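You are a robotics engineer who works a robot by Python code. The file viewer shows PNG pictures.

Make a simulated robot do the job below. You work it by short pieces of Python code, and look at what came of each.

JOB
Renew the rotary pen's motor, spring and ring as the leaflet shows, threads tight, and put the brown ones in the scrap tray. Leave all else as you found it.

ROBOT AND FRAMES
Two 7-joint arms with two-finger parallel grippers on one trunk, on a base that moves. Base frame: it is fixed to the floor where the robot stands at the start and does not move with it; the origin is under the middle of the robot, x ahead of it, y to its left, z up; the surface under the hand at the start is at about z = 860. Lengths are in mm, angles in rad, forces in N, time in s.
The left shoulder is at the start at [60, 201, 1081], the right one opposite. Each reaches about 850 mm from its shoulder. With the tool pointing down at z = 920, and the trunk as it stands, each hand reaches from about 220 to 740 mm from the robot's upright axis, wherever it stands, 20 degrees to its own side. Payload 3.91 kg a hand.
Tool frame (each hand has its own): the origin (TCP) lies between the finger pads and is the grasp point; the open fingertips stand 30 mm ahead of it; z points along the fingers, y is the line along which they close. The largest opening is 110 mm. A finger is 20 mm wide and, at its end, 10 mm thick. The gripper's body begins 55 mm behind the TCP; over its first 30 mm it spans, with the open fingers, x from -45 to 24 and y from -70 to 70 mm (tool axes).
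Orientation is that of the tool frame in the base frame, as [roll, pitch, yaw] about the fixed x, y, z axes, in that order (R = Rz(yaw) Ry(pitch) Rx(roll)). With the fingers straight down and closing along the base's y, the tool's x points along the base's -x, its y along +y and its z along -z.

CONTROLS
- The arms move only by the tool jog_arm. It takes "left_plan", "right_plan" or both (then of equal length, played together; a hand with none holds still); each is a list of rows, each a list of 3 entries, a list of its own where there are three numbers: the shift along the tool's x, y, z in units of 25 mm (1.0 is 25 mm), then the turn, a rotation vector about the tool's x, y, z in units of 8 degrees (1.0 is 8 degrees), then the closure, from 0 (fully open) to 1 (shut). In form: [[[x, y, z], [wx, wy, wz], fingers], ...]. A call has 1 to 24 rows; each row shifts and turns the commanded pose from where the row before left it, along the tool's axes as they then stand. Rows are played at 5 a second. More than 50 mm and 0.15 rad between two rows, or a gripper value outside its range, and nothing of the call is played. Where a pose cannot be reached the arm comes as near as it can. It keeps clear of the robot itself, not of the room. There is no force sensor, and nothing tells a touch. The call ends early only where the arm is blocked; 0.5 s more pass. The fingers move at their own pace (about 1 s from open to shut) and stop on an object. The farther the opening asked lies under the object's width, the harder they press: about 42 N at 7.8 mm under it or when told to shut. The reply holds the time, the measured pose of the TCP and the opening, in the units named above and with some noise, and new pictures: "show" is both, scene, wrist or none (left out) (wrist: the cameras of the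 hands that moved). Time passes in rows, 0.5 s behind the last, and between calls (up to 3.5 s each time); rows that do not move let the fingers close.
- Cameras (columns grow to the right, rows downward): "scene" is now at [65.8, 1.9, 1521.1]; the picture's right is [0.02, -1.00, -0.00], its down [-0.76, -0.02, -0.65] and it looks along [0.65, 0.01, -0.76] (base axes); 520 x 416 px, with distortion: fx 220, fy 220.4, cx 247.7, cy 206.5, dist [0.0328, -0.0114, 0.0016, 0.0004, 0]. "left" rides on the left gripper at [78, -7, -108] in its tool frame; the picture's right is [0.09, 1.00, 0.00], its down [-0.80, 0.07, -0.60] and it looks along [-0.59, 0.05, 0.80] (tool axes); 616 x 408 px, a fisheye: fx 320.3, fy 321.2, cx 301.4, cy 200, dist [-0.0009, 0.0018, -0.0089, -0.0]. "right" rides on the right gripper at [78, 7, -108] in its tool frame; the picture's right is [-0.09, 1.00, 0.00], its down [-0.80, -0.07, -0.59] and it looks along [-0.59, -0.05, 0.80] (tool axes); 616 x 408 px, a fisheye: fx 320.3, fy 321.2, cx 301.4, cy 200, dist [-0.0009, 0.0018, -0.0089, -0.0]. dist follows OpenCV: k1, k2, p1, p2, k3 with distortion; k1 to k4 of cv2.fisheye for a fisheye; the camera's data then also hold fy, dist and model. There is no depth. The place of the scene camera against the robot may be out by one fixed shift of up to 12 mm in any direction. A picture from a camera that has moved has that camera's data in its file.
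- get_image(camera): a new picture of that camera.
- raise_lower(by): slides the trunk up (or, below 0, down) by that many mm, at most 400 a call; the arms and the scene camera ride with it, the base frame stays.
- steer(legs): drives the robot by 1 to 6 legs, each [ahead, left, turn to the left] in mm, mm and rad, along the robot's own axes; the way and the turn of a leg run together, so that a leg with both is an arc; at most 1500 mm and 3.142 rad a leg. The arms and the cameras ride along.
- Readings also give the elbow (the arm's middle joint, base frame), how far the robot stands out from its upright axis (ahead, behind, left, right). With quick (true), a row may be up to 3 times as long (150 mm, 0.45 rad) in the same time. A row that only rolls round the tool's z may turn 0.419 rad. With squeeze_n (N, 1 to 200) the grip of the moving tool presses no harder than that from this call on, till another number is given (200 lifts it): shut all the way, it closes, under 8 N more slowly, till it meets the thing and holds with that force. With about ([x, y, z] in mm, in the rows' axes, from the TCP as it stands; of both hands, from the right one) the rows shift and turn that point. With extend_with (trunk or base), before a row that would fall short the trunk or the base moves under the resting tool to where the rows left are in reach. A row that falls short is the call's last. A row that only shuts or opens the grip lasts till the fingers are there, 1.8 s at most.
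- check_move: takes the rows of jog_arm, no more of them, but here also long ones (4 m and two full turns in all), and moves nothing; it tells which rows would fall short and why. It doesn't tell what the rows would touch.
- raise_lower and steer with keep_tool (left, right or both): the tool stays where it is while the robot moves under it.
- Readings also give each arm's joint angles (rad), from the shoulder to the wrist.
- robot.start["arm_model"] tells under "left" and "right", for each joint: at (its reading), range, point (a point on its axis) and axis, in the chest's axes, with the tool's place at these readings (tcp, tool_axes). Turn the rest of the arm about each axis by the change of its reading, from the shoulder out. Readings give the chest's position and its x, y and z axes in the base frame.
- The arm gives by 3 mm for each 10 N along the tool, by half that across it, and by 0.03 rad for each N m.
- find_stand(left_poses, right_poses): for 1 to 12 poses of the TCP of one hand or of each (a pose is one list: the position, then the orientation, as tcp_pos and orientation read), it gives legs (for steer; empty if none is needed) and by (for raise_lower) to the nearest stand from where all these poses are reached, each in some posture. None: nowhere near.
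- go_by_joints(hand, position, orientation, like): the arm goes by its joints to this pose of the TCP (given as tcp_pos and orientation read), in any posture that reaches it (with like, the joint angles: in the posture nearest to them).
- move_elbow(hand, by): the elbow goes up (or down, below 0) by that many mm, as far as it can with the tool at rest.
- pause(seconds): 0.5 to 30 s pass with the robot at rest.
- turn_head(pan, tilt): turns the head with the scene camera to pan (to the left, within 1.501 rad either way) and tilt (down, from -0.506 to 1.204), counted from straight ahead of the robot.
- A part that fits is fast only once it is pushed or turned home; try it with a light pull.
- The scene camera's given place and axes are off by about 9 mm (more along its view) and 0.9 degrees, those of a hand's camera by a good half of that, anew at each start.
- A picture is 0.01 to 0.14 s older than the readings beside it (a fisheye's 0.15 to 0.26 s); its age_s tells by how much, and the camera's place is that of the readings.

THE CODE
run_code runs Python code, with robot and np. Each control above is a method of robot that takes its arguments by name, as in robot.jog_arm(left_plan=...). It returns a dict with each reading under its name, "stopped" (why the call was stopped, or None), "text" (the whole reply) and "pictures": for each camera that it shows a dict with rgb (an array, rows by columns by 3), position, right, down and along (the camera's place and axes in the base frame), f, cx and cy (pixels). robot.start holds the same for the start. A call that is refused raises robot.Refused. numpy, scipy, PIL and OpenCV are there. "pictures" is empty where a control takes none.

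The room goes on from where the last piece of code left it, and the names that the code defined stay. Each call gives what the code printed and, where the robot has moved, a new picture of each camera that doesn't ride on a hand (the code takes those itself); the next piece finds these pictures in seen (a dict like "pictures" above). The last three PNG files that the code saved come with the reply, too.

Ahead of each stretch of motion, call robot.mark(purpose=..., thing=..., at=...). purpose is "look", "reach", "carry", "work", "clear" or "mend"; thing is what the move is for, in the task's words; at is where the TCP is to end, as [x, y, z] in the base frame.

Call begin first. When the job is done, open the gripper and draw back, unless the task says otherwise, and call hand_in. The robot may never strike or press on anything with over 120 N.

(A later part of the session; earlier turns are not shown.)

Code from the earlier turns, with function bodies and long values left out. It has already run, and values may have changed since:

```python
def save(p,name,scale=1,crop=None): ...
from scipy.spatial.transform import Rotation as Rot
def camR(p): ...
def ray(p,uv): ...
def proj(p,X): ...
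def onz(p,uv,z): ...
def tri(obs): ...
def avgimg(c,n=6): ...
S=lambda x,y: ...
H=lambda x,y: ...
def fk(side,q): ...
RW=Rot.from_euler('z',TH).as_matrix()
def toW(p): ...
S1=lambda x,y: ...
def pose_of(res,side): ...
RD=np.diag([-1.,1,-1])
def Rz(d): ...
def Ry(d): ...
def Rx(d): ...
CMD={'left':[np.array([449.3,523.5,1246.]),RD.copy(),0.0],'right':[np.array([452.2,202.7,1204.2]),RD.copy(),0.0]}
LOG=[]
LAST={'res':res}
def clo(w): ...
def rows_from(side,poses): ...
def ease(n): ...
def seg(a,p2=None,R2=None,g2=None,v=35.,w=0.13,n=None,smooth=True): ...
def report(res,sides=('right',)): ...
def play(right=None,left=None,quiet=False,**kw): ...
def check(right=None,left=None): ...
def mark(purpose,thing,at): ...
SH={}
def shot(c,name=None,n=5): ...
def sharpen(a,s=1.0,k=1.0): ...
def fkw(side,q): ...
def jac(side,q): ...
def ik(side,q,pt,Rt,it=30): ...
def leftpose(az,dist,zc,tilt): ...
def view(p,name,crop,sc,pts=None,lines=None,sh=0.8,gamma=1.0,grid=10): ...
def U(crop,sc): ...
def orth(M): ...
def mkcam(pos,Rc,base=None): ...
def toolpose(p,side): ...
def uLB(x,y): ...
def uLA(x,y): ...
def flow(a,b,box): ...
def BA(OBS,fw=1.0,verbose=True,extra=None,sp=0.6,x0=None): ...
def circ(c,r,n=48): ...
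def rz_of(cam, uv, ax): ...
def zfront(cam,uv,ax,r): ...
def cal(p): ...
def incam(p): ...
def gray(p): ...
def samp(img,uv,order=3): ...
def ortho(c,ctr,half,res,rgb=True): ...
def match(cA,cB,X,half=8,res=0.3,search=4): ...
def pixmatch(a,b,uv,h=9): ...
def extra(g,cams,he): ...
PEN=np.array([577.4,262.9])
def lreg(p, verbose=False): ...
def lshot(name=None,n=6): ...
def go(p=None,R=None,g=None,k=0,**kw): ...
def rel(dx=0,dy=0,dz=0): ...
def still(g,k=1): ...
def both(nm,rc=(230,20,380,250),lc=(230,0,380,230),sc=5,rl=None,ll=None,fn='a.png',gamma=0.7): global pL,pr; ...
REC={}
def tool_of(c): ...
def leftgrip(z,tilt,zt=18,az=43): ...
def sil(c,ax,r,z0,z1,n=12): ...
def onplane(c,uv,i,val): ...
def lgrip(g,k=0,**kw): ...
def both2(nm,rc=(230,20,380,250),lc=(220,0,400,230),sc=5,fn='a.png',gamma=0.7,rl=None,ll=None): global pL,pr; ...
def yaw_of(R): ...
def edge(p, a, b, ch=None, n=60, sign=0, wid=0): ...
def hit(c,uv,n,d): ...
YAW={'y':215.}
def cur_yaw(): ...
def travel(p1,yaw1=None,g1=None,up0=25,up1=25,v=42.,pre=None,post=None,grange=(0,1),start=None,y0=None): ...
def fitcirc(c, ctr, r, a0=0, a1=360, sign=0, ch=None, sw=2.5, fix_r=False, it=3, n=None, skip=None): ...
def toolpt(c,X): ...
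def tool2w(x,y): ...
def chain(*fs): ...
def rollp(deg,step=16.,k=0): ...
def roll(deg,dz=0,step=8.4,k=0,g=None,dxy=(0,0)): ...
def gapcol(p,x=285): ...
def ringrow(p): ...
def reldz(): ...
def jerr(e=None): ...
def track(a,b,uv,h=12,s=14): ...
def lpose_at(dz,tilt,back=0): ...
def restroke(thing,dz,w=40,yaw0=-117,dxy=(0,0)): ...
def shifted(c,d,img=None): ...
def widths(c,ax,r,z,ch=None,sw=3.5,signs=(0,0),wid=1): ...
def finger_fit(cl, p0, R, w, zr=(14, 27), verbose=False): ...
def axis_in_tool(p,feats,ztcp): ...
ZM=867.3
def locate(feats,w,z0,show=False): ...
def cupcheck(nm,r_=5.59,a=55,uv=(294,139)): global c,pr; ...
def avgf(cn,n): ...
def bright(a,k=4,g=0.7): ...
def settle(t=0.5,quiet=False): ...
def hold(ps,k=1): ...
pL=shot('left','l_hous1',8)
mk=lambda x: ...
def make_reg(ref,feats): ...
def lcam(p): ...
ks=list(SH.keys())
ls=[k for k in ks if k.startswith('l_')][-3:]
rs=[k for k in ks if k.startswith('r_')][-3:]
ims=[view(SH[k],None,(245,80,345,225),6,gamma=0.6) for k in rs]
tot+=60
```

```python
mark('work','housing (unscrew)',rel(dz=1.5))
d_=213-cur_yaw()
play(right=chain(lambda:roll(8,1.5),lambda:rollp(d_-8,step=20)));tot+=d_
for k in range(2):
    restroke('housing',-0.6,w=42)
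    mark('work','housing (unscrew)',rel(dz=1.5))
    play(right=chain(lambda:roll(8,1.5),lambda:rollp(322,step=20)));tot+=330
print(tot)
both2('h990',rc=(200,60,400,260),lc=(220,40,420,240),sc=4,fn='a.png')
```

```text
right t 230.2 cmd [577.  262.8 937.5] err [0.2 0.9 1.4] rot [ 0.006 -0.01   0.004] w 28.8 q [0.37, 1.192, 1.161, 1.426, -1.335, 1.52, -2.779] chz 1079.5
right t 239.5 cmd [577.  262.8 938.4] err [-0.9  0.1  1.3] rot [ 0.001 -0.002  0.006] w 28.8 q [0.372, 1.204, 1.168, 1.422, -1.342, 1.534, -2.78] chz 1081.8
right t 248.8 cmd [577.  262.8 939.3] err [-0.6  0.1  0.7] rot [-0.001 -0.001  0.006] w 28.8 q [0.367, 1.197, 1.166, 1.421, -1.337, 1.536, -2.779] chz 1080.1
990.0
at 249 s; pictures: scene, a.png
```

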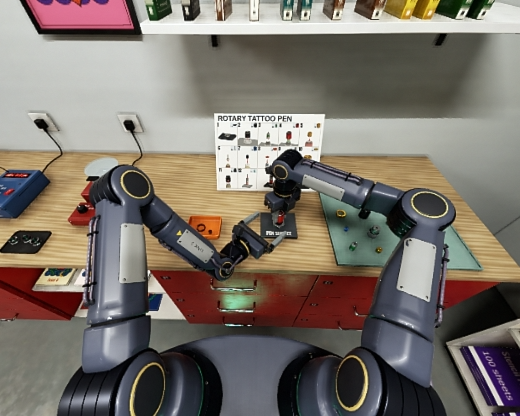

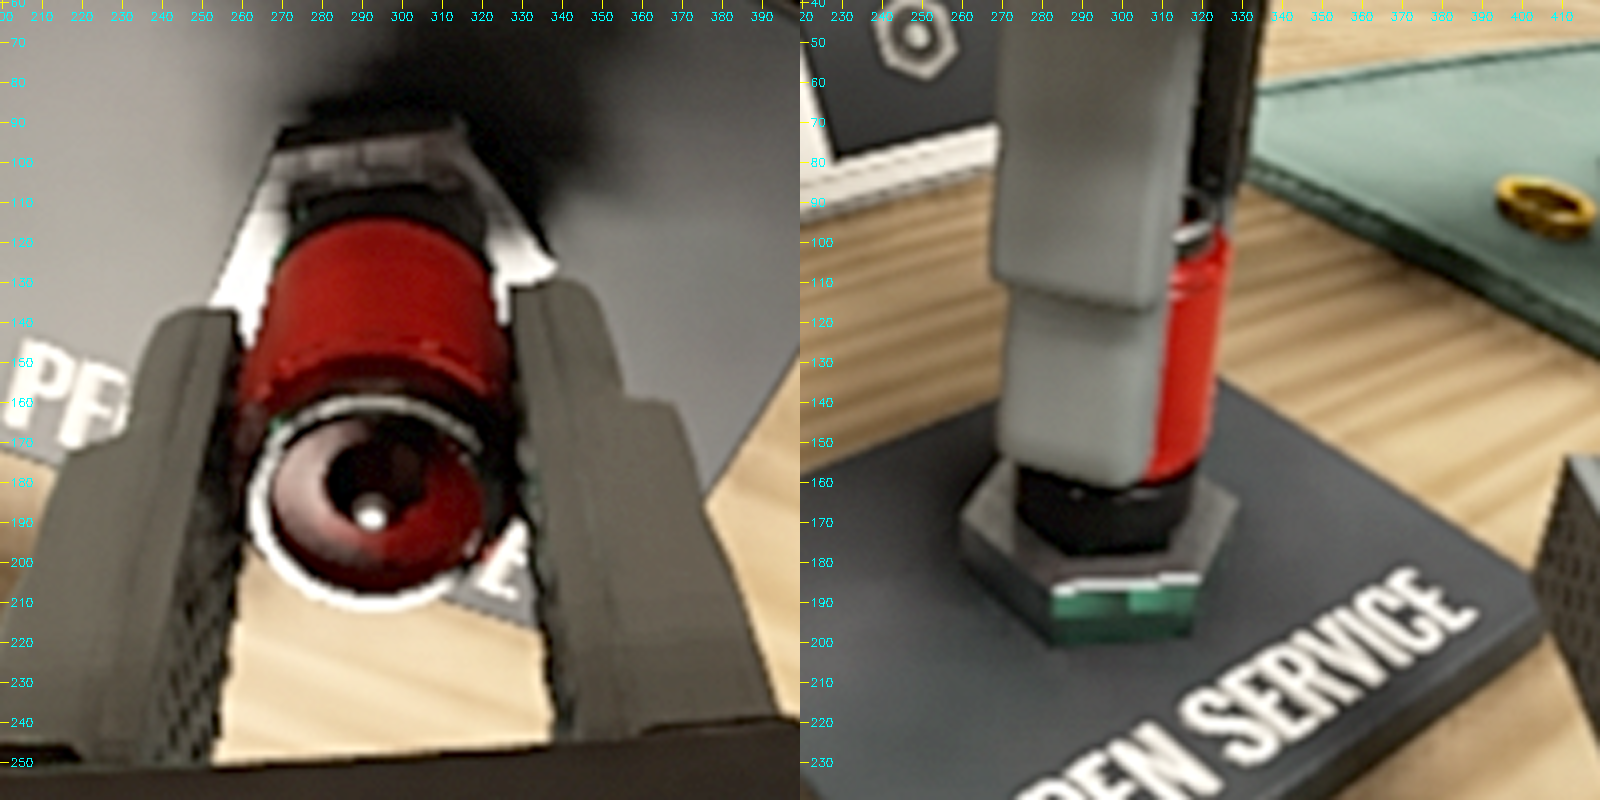

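```python
restroke('housing',-0.4,w=42,yaw0=-7,dxy=(0.5,0))
mark('work','housing (unscrew)',rel(dz=5))
play(right=chain(lambda:roll(8,1.3),lambda:rollp(142,step=20),lambda:seg(CMD['right'],rel(dz=4),n=2)));tot+=150
settle()
both2('hfree',rc=(200,60,400,260),lc=(220,40,420,240),sc=4,fn='a.png')
```

```text
right t 256.0 cmd [577.5 262.8 944.2] err [-0.9  1.1  0.2] rot [-0.002 -0.001  0.   ] w 29.1 q [0.337, 1.14, 1.087, 1.414, -1.26, 1.484, -1.576] chz 1080.0
right t 256.5 cmd [577.5 262.8 944.2] err [-1.1  0.9  0.3] rot [-0.002 -0.001  0.   ] w 29.1 q [0.339, 1.14, 1.087, 1.414, -1.258, 1.484, -1.576] chz 1080.0
at 256 s; pictures: scene, a.png
```

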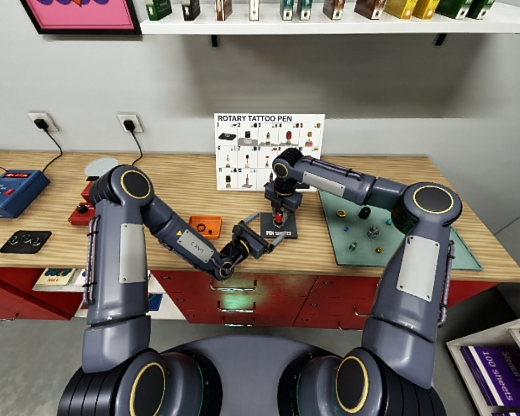

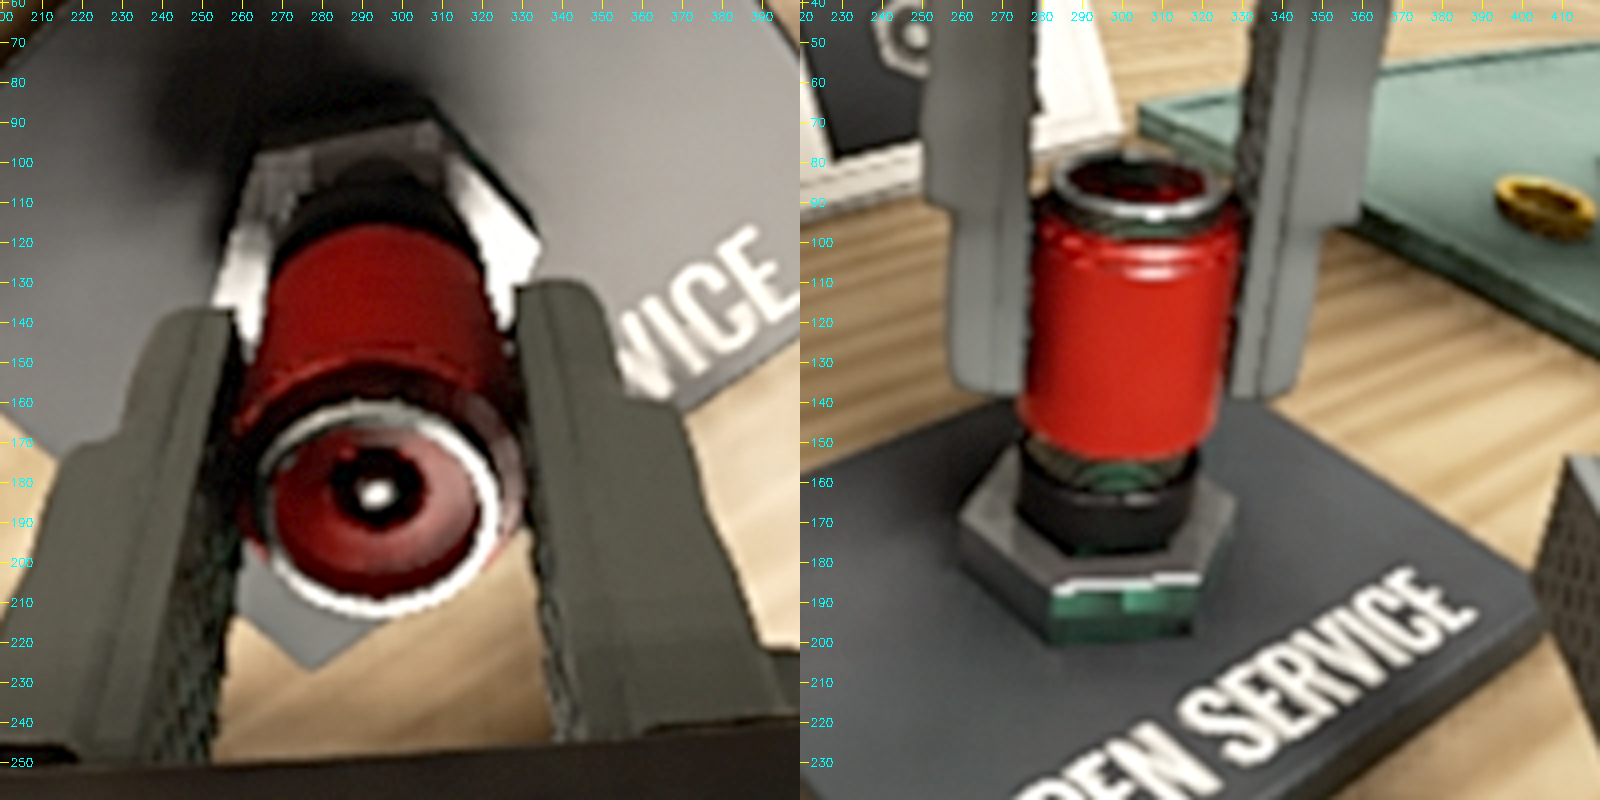

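```python
cl=lcam(pL);print(cl['reg'],cl['position'])
pm,Rm=pose_of(LAST['res'],'right')
d,lat,Ls=finger_fit(cl,np.r_[PEN,944.3],Rm,29.1,verbose=True)
e=edge(cl,(300,149),(299.5,158),ch=(1,-1,0));print(e,zfront(cl,e,PEN,14.85))
e=edge(cl,(298,160),(298,167));print('cap top',e,zfront(cl,e,PEN,14.85))
for z in (910,920,930): print(z,widths(cl,PEN,14.85,z,ch=(1,-1,0)))
view(pL,'a.png',(240,60,360,210),8,gamma=0.6,lines=Ls+[proj(cl,circ([*PEN,z],14.85)) for z in (898.2,905.5,939.5)])
print(REC.keys())
for k,v in REC.items(): print(k,{a:(b if a=='put' else '...') for a,b in v.items()})
```

```text
(10, array([ 0.12,  1.78, -0.52, -0.07,  0.07, -0.01]), 0.74) [ 454.386  381.744 1009.486]
finger edges [[2.77, 0.09], [1.45, 0.07], [7.13, 1.09]] lat [-0.695 -0.719  0.   ]
[299.7   154.401] 905.7913575981961
cap top [298.    163.576] 899.1521940669918
910 (29.42, 1.38)
920 (29.16, 1.52)
930 (29.28, 1.44)
dict_keys(['cart', 'grip', 'frame', 'wash', 'pl', 'cam', 'hous'])
cart {'cmd': '...', 'R': '...', 'turn': '...', 'put': [array([ 595. , -136.5,  912.3]), np.float64(45.00000000000001)]}
grip {'cmd': '...', 'yaw': '...', 'turn': '...', 'put': [array([628.1, -58.3, 900.8]), np.float64(42.99999999999993)]}
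frame {'cmd': '...', 'yaw': '...', 'turn': '...', 'put': [array([542.7, -61.8, 900.8]), np.float64(19.999999999999996)]}
wash {'cmd': '...', 'yaw': '...', 'put': [array([ 482.357, -215.79 ,  904.3  ]), np.float64(0.0)]}
pl {'cmd': '...', 'yaw': '...', 'tcp': '...', 'put': [array([ 482.723, -134.828,  904.7  ]), np.float64(45.00000000000001)]}
cam {'cmd': '...', 'yaw': '...', 'tcp': '...', 'put': [array([478. , -58. , 902.4]), np.float64(0.0)]}
hous {'cmd': '...', 'yaw': '...'}
at 256 s; pictures: a.png
```

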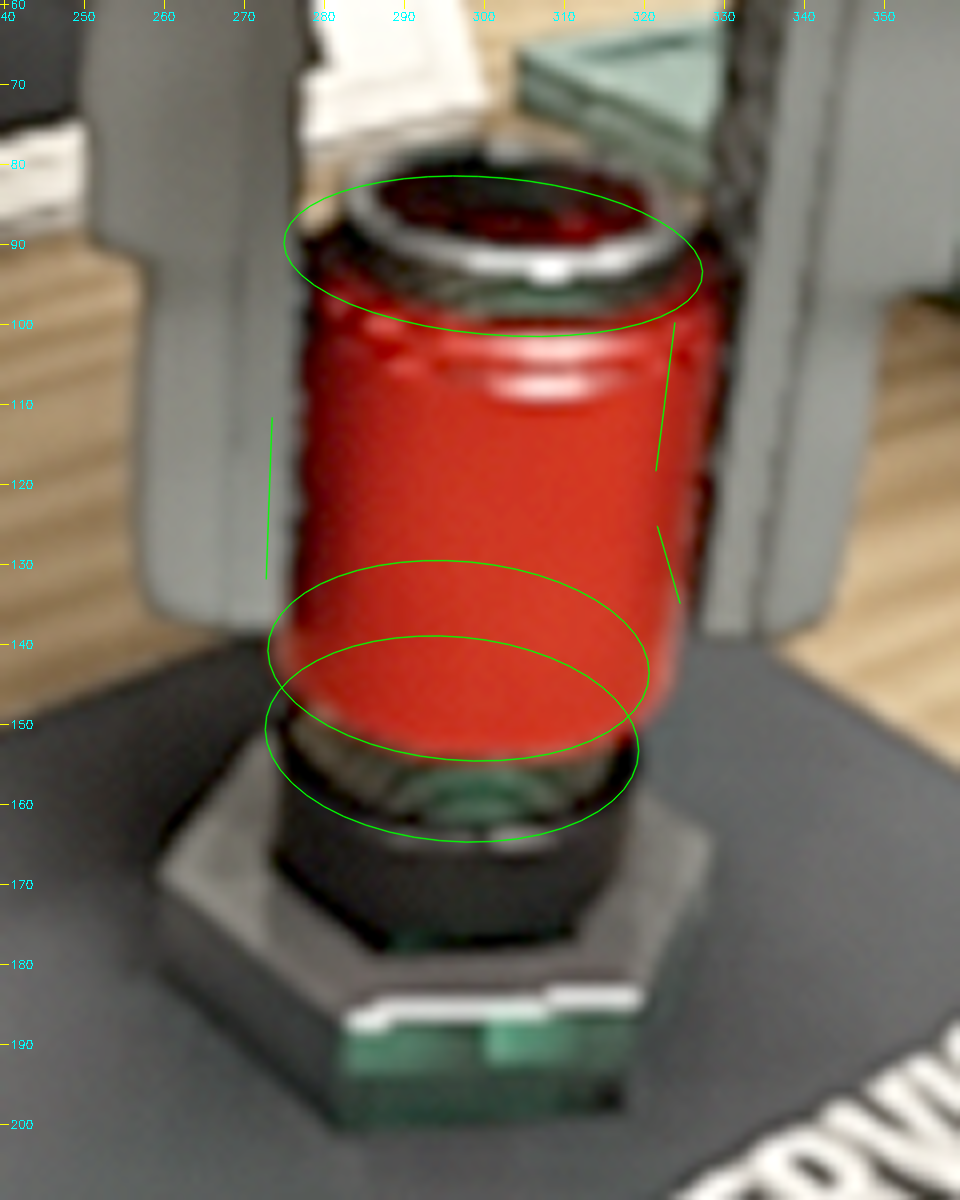

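```python
REC['hous']['turn']=tot
mark('carry','housing',rel(0.7,0.7,50))
go(rel(0.7,0.7,50),v=22)
both2('hup',rc=(200,20,400,260),lc=(220,0,420,240),sc=4,fn='a.png')
```

```text
right t 257.6 cmd [578.2 263.5 994.2] err [-2.   1.1  1.8] rot [-0.002 -0.001  0.   ] w 29.1 q [0.311, 1.077, 1.141, 1.374, -1.204, 1.573, -1.593] chz 1081.3
at 258 s; pictures: scene, a.png
```

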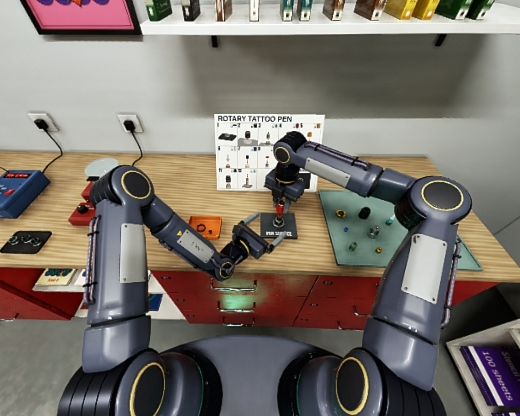

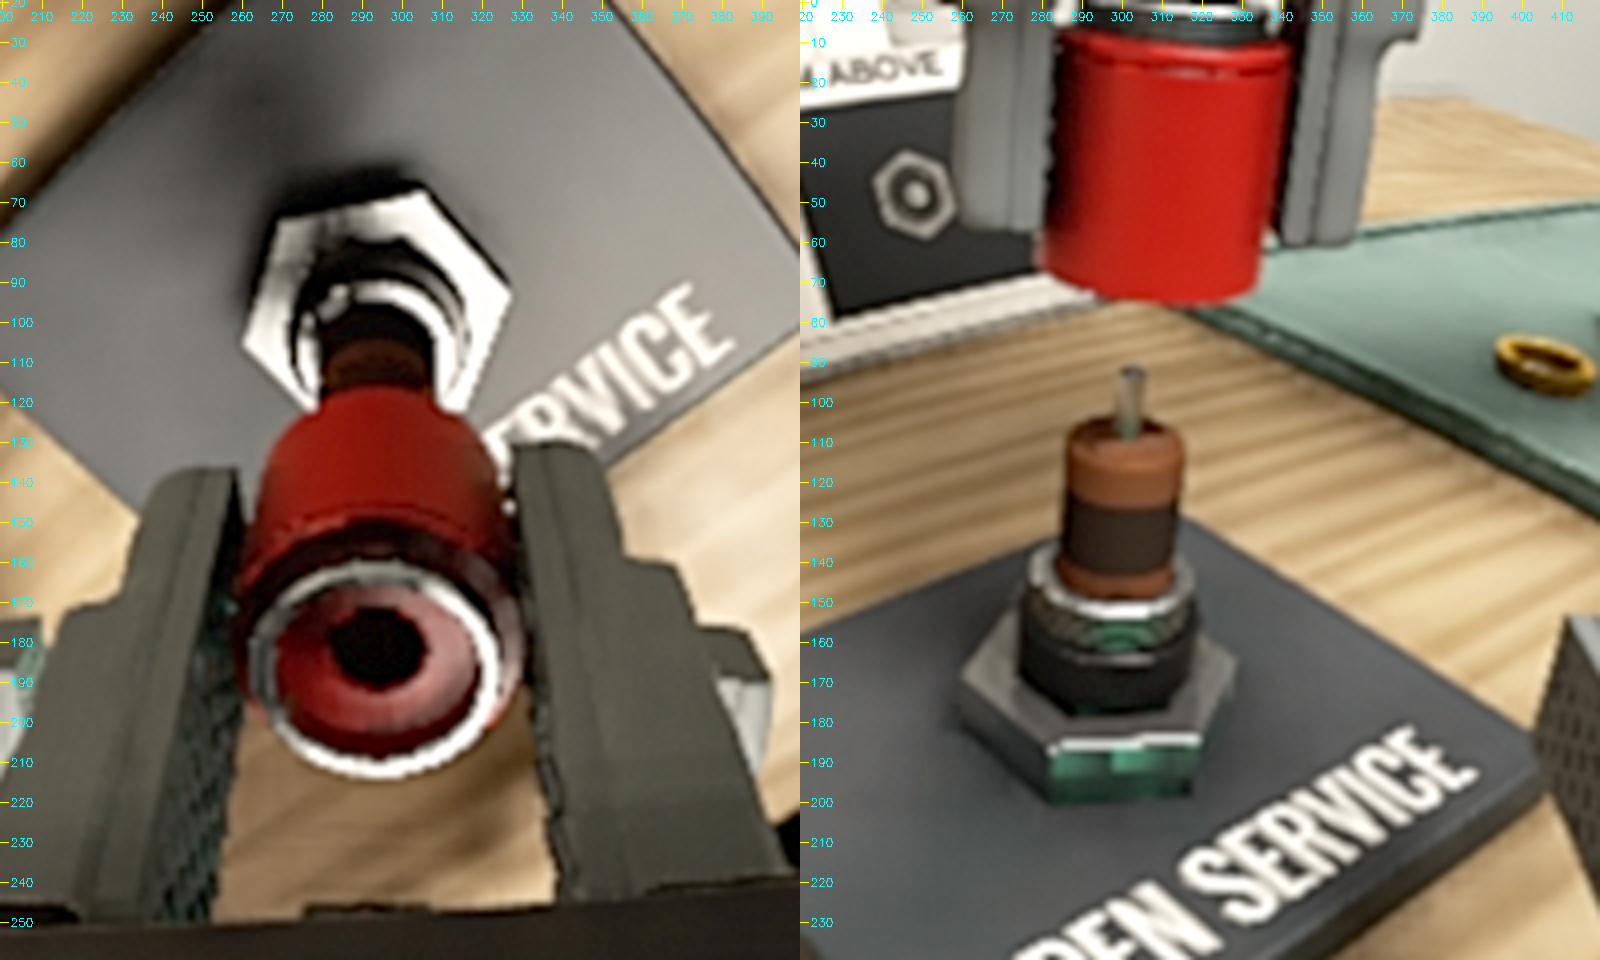

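```python
pL=shot('left','l_mot0',10);cl=lcam(pL);print(cl['reg'])
for z in (910,914,918,922,926): print(z,widths(cl,PEN,9,z))
e=edge(cl,(302.5,88),(302.5,95));print('shaft top',e,rz_of(cl,e,PEN))
for nm,a,b,r_ in (('band top',(299,123),(299,130),9),('band bot',(298,141),(298,147),9),('collar in front',(298,147),(298,152),9.3),('collar top',(298,152),(298,157),12.5)):
    e=edge(cl,a,b);print(nm,e,zfront(cl,e,PEN,r_))
view(pL,'a.png',(255,80,345,210),9,gamma=0.6,lines=[proj(cl,circ([*PEN,z],r_)) for z,r_ in ((898.2,14.85),(904.5,12.5),(929,9))])
ps=shot('scene','s_hup');view(ps,'b.png',(310,180,490,280),8,gamma=0.9)
print([k for k in SH if k.startswith('s')])
```

```text
(10, array([ 0.07,  1.88, -0.49, -0.06,  0.18,  0.02]), 0.72)
910 (17.93, 0.73)
914 (18.21, 0.89)
918 (17.76, 0.88)
922 (17.94, 1.01)
926 (17.95, 0.81)
shaft top [302.5    90.953] (0.6749746383787993, 939.365330990501)
band top [299.    126.421] 920.941806874403
band bot [298.    143.784] 909.1882458560516
collar in front [298.    150.651] 904.5424599978082
collar top [298.    154.089] 904.1979059009672
['s_h20', 's_hup']
at 258 s; pictures: a.png, b.png
```

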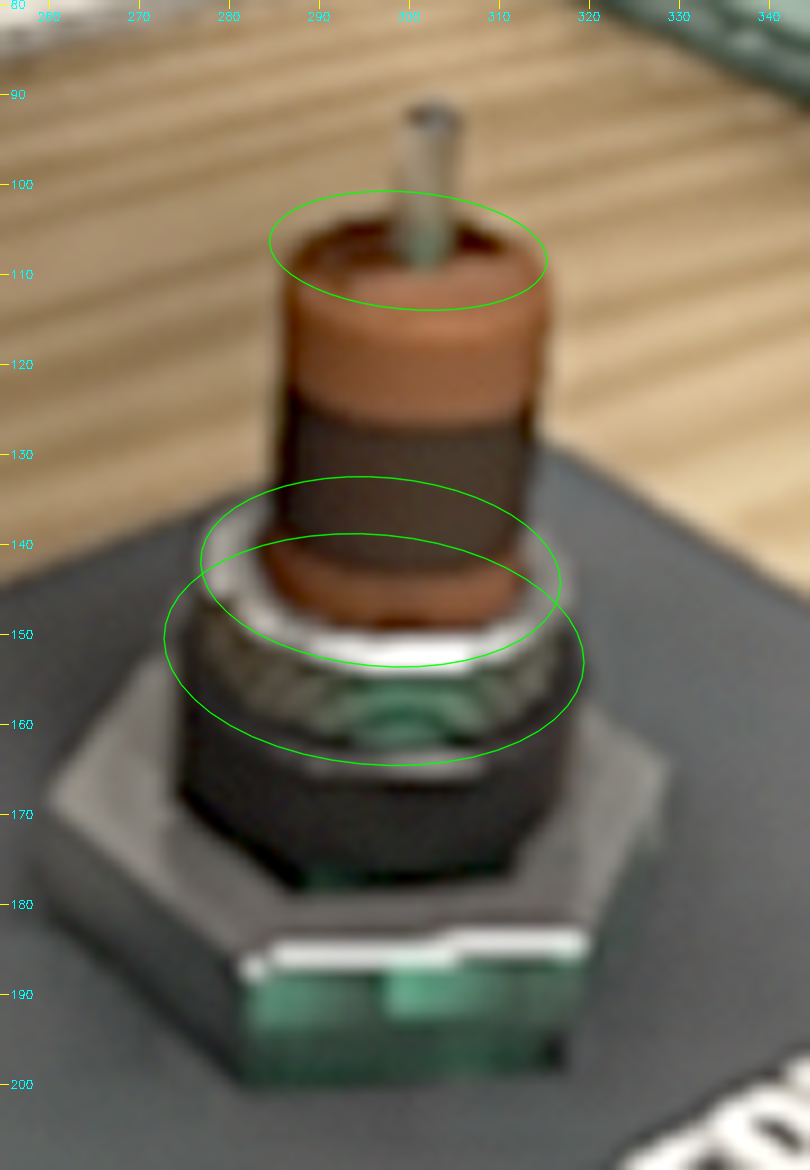

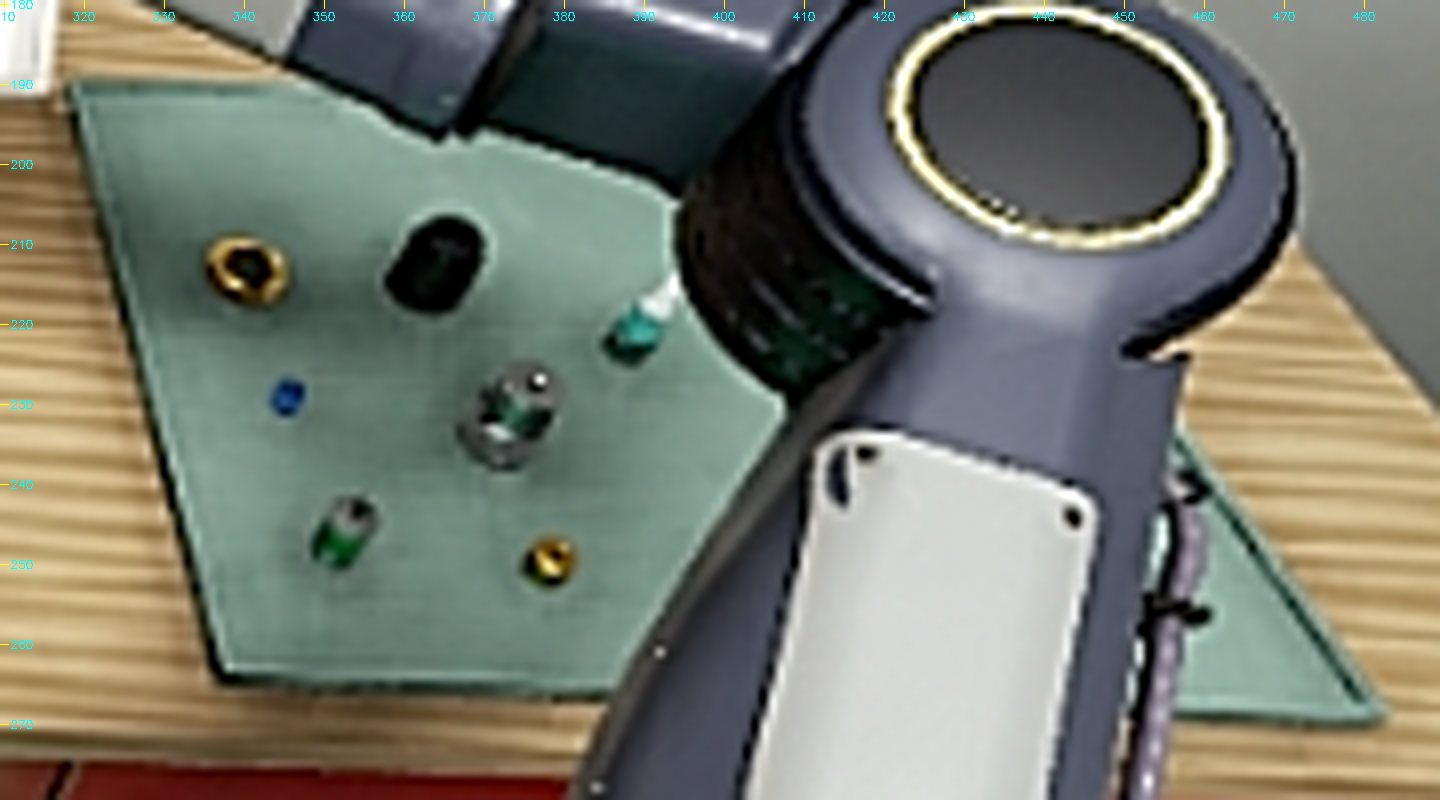

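```python
for uv in ((318.5,190.5),(337,264),(340,213.5),(345,230),(351.5,248),(377.5,250.5)): print(uv,onz(ps,uv,ZM).round(0))
y_=dict(YAW)
pth=chain(lambda:travel([698,10,912],143,up0=15,up1=70))
YAW.update(y_)
print(np.round([q[0] for q in pth],0))
check(right=pth)
print(LAST['res']['chest position'], RW.T@np.array(LAST['res']['chest position']))
```

```text
(318.5, 190.5) [751.  84. 867.]
(337, 264) [425.  87. 867.]
(340, 213.5) [631.  26. 867.]
(345, 230) [556.  27. 867.]
(351.5, 248) [484.  25. 867.]
(377.5, 250.5) [478. -57. 867.]
[[583. 253. 998.]
 [594. 230. 998.]
 [611. 195. 995.]
 [627. 160. 990.]
 [643. 126. 983.]
 [659.  92. 973.]
 [675.  59. 961.]
 [689.  28. 943.]
 [697.  13. 924.]
 [698.  10. 912.]]
every row is in reach
[153.9, 327.7, 1081.3] [  38.507  359.986 1081.3  ]
at 258 s; pictures: scene
```

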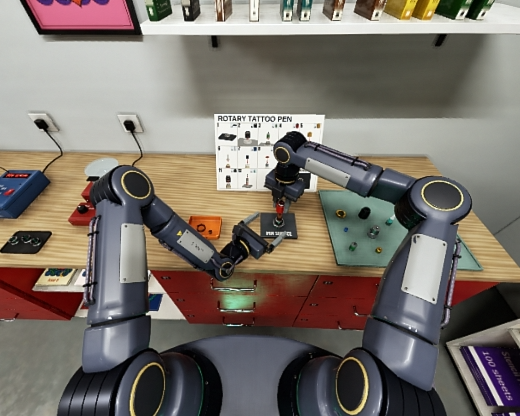

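```python
mark('carry','housing',[698,10,905.3])
play(right=chain(lambda:travel([698,10,911],143,up0=15,up1=80),lambda:seg(CMD['right'],[698,10,905.5],n=2)))
pr=shot('right','r_hput0',6);view(pr,'a.png',(150,0,450,260),4,gamma=0.8)
```

```text
right t 261.0 cmd [698.   10.  905.5] err [ 1.   1.8 -0.3] rot [-0.002 -0.001  0.   ] w 29.1 q [0.475, 1.29, 1.065, 0.625, -1.349, 1.546, -2.419] chz 1082.9
at 261 s; pictures: scene, a.png
```

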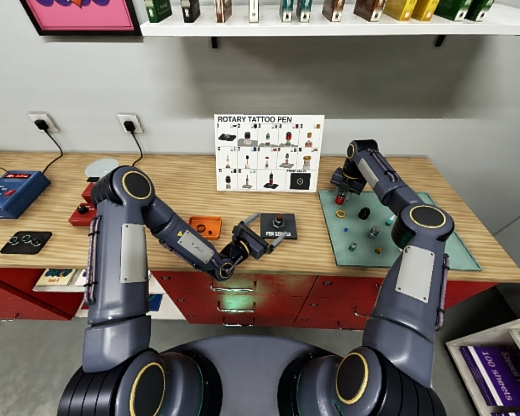

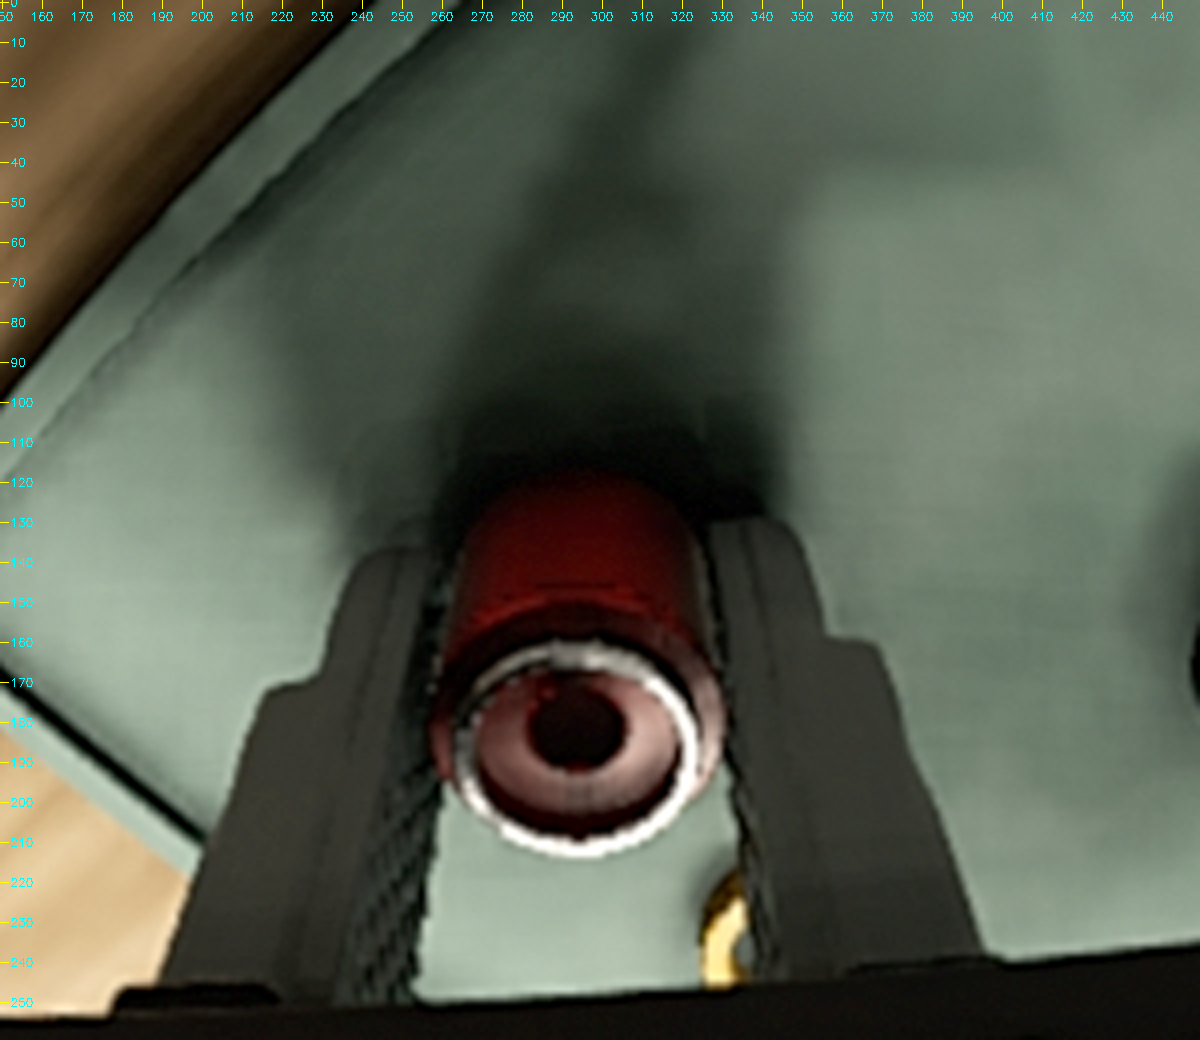

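```python
REC['hous']['put']=[np.array([698,10,904.7]),143.]
mark('clear','housing',[698,10,945])
play(right=chain(lambda:seg(CMD['right'],[698,10,904.7],n=1),lambda:still(clo(42)),lambda:seg(CMD['right'],[698,10,918],n=1)),quiet=True)
pr=shot('right','r_hput1',4)
mark('reach','brown motor',[577.8,263.2,939.5])
y_=dict(YAW)
pth=chain(lambda:travel([577.8,263.2,939.5],143,g1=clo(32),up0=110,up1=130,grange=(0.4,0.8)))
print(np.round([q[0] for q in pth],0))
view(pr,'a.png',(150,0,450,260),4,gamma=0.8)
```

```text
[[ 697.   11.  932.]
 [ 693.   21.  957.]
 [ 680.   48.  985.]
 [ 664.   81. 1004.]
 [ 647.  117. 1015.]
 [ 630.  153. 1020.]
 [ 612.  190. 1018.]
 [ 596.  226. 1005.]
 [ 582.  253.  979.]
 [ 578.  262.  953.]
 [ 578.  263.  940.]]
at 263 s; pictures: scene, a.png
```

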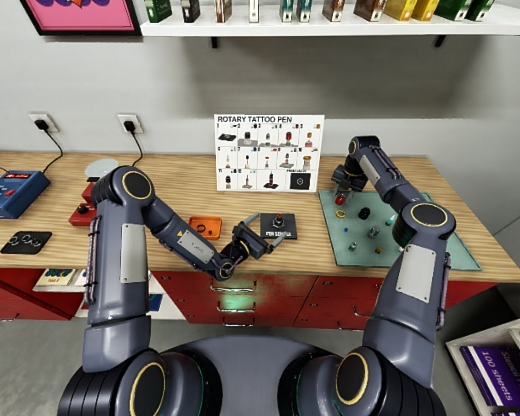

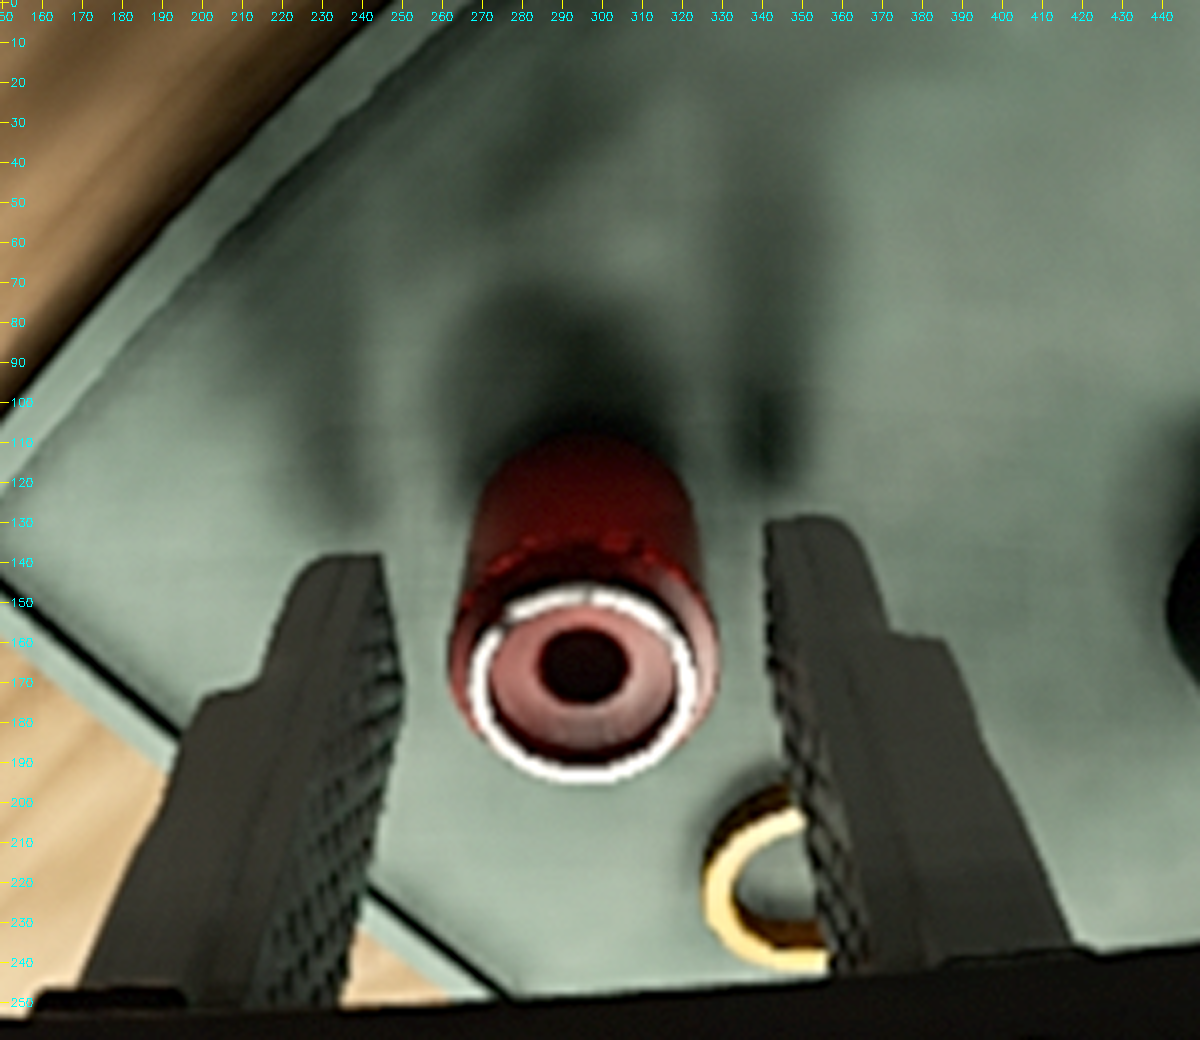

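```python
def lin(p,n=1,g=None): return seg(CMD['right'],p,None,g,n=n,smooth=False)
def trav2(p1,yaw1=None,g1=None,rise=20,drop=25,up0=50,up1=50,grange=(0.3,0.8),v=42.):
    # straight up, arc, straight down, as one path
    p0,R0,g0=CMD['right'];p1=np.array(p1,float);y0=cur_yaw();yaw1=y0 if yaw1 is None else yaw1;g1=g0 if g1 is None else g1
    a=p0+[0,0,rise];b=p1+[0,0,drop];t=np.linspace(0,1,400)[:,None]
    B=(1-t)**3*a+3*t*(1-t)**2*(a+[0,0,up0])+3*t*t*(1-t)*(b+[0,0,up1])+t**3*b
    B=np.vstack([p0,B,p1]);s_=np.r_[0,np.cumsum(np.linalg.norm(np.diff(B,axis=0),axis=1))];L=s_[-1]
    n=int(max(np.ceil(L/v)+3,np.ceil(abs(yaw1-y0)/8.4),3))
    while True:
        w=np.minimum(np.minimum(np.arange(n)+1,(n-np.arange(n))*0.75),3).astype(float);f=np.cumsum(w)/w.sum()
        S=f*L;free=(S>rise*0.99)&(np.r_[0,S[:-1]]<L-drop*0.99)
        if abs(yaw1-y0)/max(free.sum(),1)<=8.45 and np.diff(np.r_[0,S]).max()<48: break
        n+=1
    u=np.cumsum(free)/free.sum();out=[]
    for i in range(n):
        p=np.array([np.interp(S[i],s_,B[:,k]) for k in range(3)])
        out.append((p,Rz(y0+(yaw1-y0)*u[i])@RD,g0+(g1-g0)*float(np.clip((u[i]-grange[0])/(grange[1]-grange[0]),0,1))))
    YAW['y']=yaw1
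    return out
pth=chain(lambda:trav2([577.8,263.2,939.5],143,g1=clo(32),rise=20,drop=28,up0=60,up1=70))
print(np.round([q[0] for q in pth],0))
play(right=pth)
both2('mot1',rc=(220,60,380,240),lc=(230,40,390,220),sc=5,fn='a.png')
```

```text
[[ 698.   10.  931.]
 [ 695.   17.  955.]
 [ 681.   45.  976.]
 [ 666.   78.  989.]
 [ 650.  112.  997.]
 [ 633.  146. 1003.]
 [ 617.  181. 1005.]
 [ 600.  216. 1002.]
 [ 585.  249.  991.]
 [ 578.  263.  968.]
 [ 578.  263.  949.]
 [ 578.  263.  940.]]
right t 266.3 cmd [577.8 263.2 939.5] err [ 1.1  0.6 -0.5] rot [-0.003  0.001  0.005] w 32.0 q [0.337, 1.159, 1.086, 1.408, -1.276, 1.484, -1.576] chz 1081.5
at 266 s; pictures: scene, a.png
```

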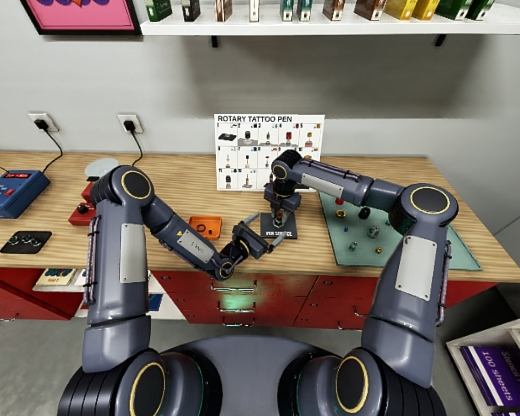

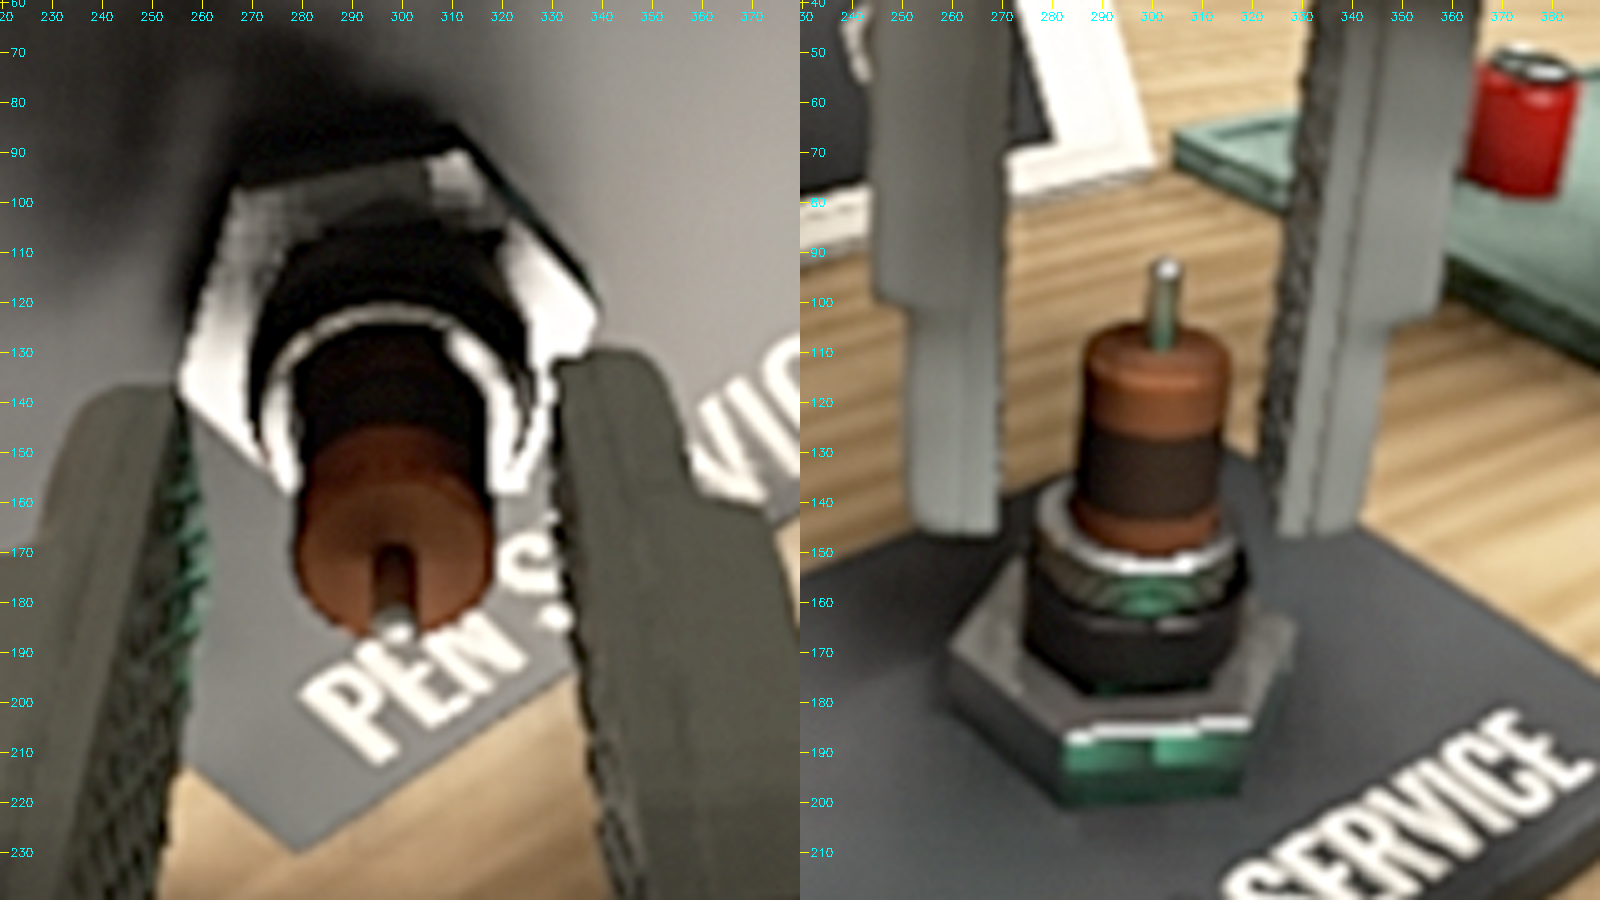

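```python
settle()
both2('mot2',rc=(220,60,380,240),lc=(230,40,390,220),sc=5,fn='a.png')
c=incam(pr)
ci=incam(pr)
print(onz(ci,(298.5,171),11),onz(ci,(298.7,185),0.3))
```

```text
right t 266.8 cmd [577.8 263.2 939.5] err [ 1.2  0.6 -0.5] rot [-0.001  0.002  0.002] w 32.0 q [0.337, 1.159, 1.086, 1.408, -1.276, 1.484, -1.574] chz 1081.5
[ 0.715  1.96  11.   ] [0.919 2.057 0.3  ]
at 267 s; pictures: scene, a.png
```

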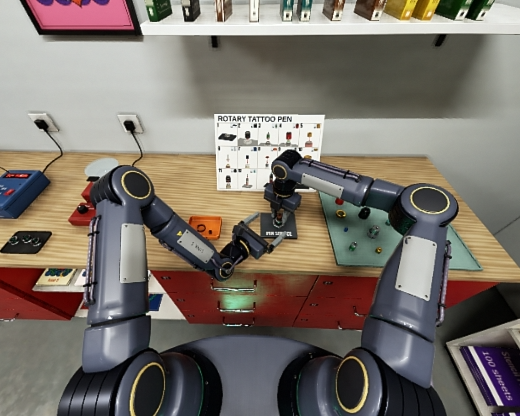

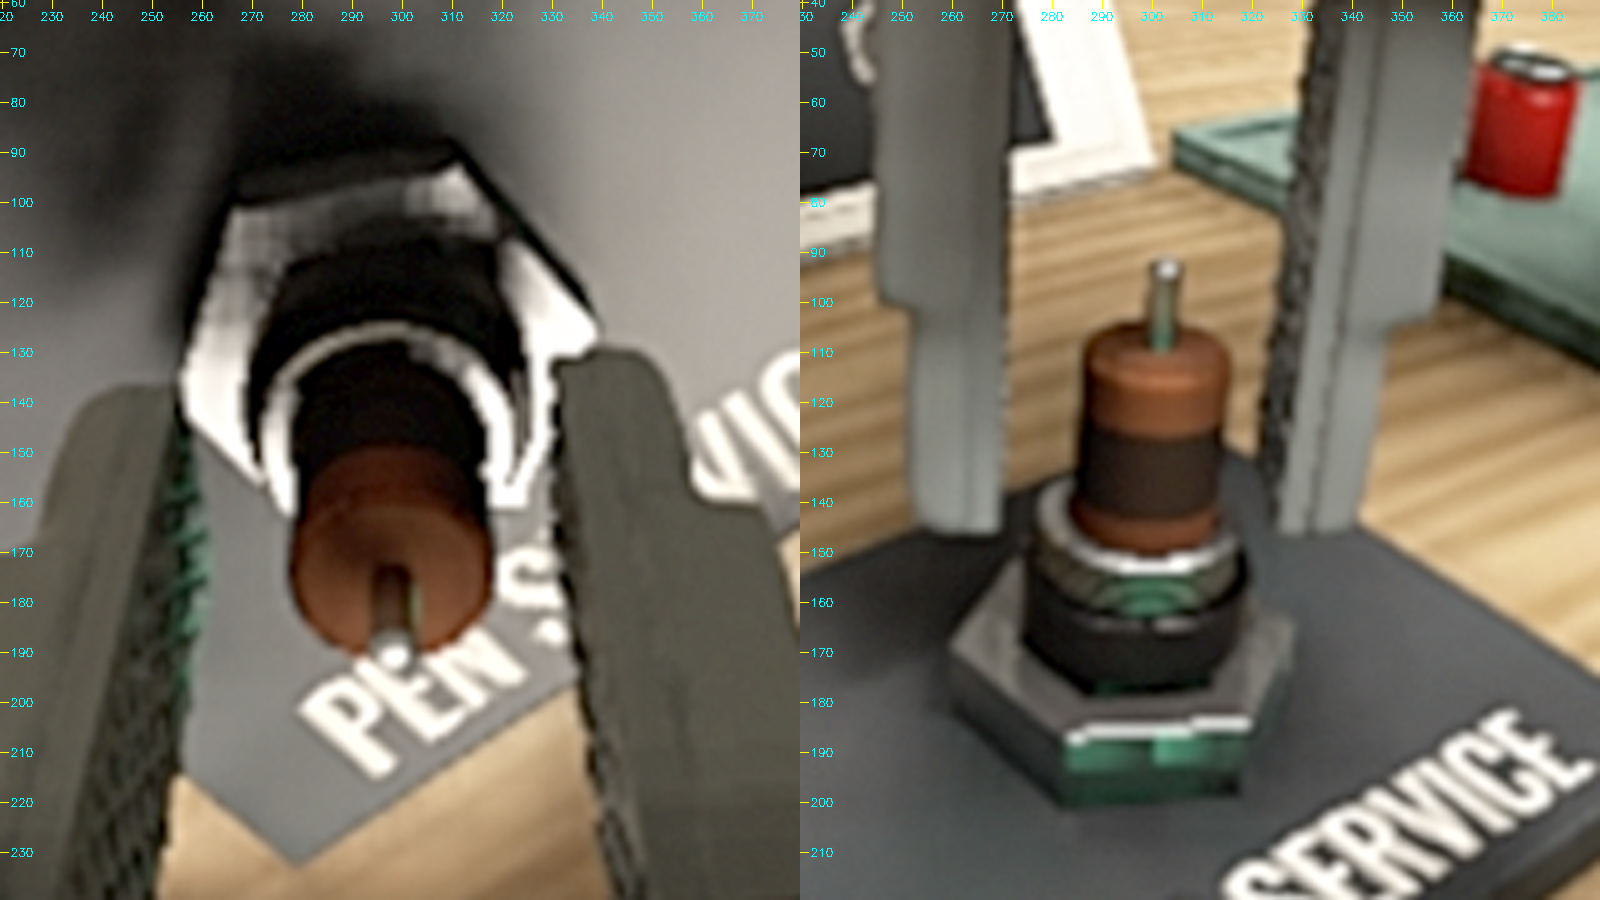

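```python
o=onz(ci,(298.6,190.5),0.0);print(o)
dd=tool2w(o[0],o[1]-0.2)
play(right=chain(lambda:seg(CMD['right'],rel(*dd[:2]),None,clo(24),n=1),lambda:still(1.0)),squeeze_n=25)
settle()
both2('mot3',rc=(220,60,380,240),lc=(230,40,390,220),sc=5,fn='a.png')
REC['mot']={'cmd':CMD['right'][0].copy(),'yaw':cur_yaw()}
```

```text
[-1.435  1.815 -0.   ]
right t 268.3 cmd [575.7 262.8 939.5] err [-0.1 -0.1  0.8] rot [0.    0.001 0.002] w 16.5 q [0.344, 1.152, 1.087, 1.422, -1.274, 1.478, -1.571] chz 1081.5
right t 268.8 cmd [575.7 262.8 939.5] err [-0.2  0.1  0.8] rot [0.    0.001 0.002] w 16.5 q [0.344, 1.152, 1.087, 1.422, -1.274, 1.478, -1.569] chz 1081.5
at 269 s; pictures: scene, a.png
```

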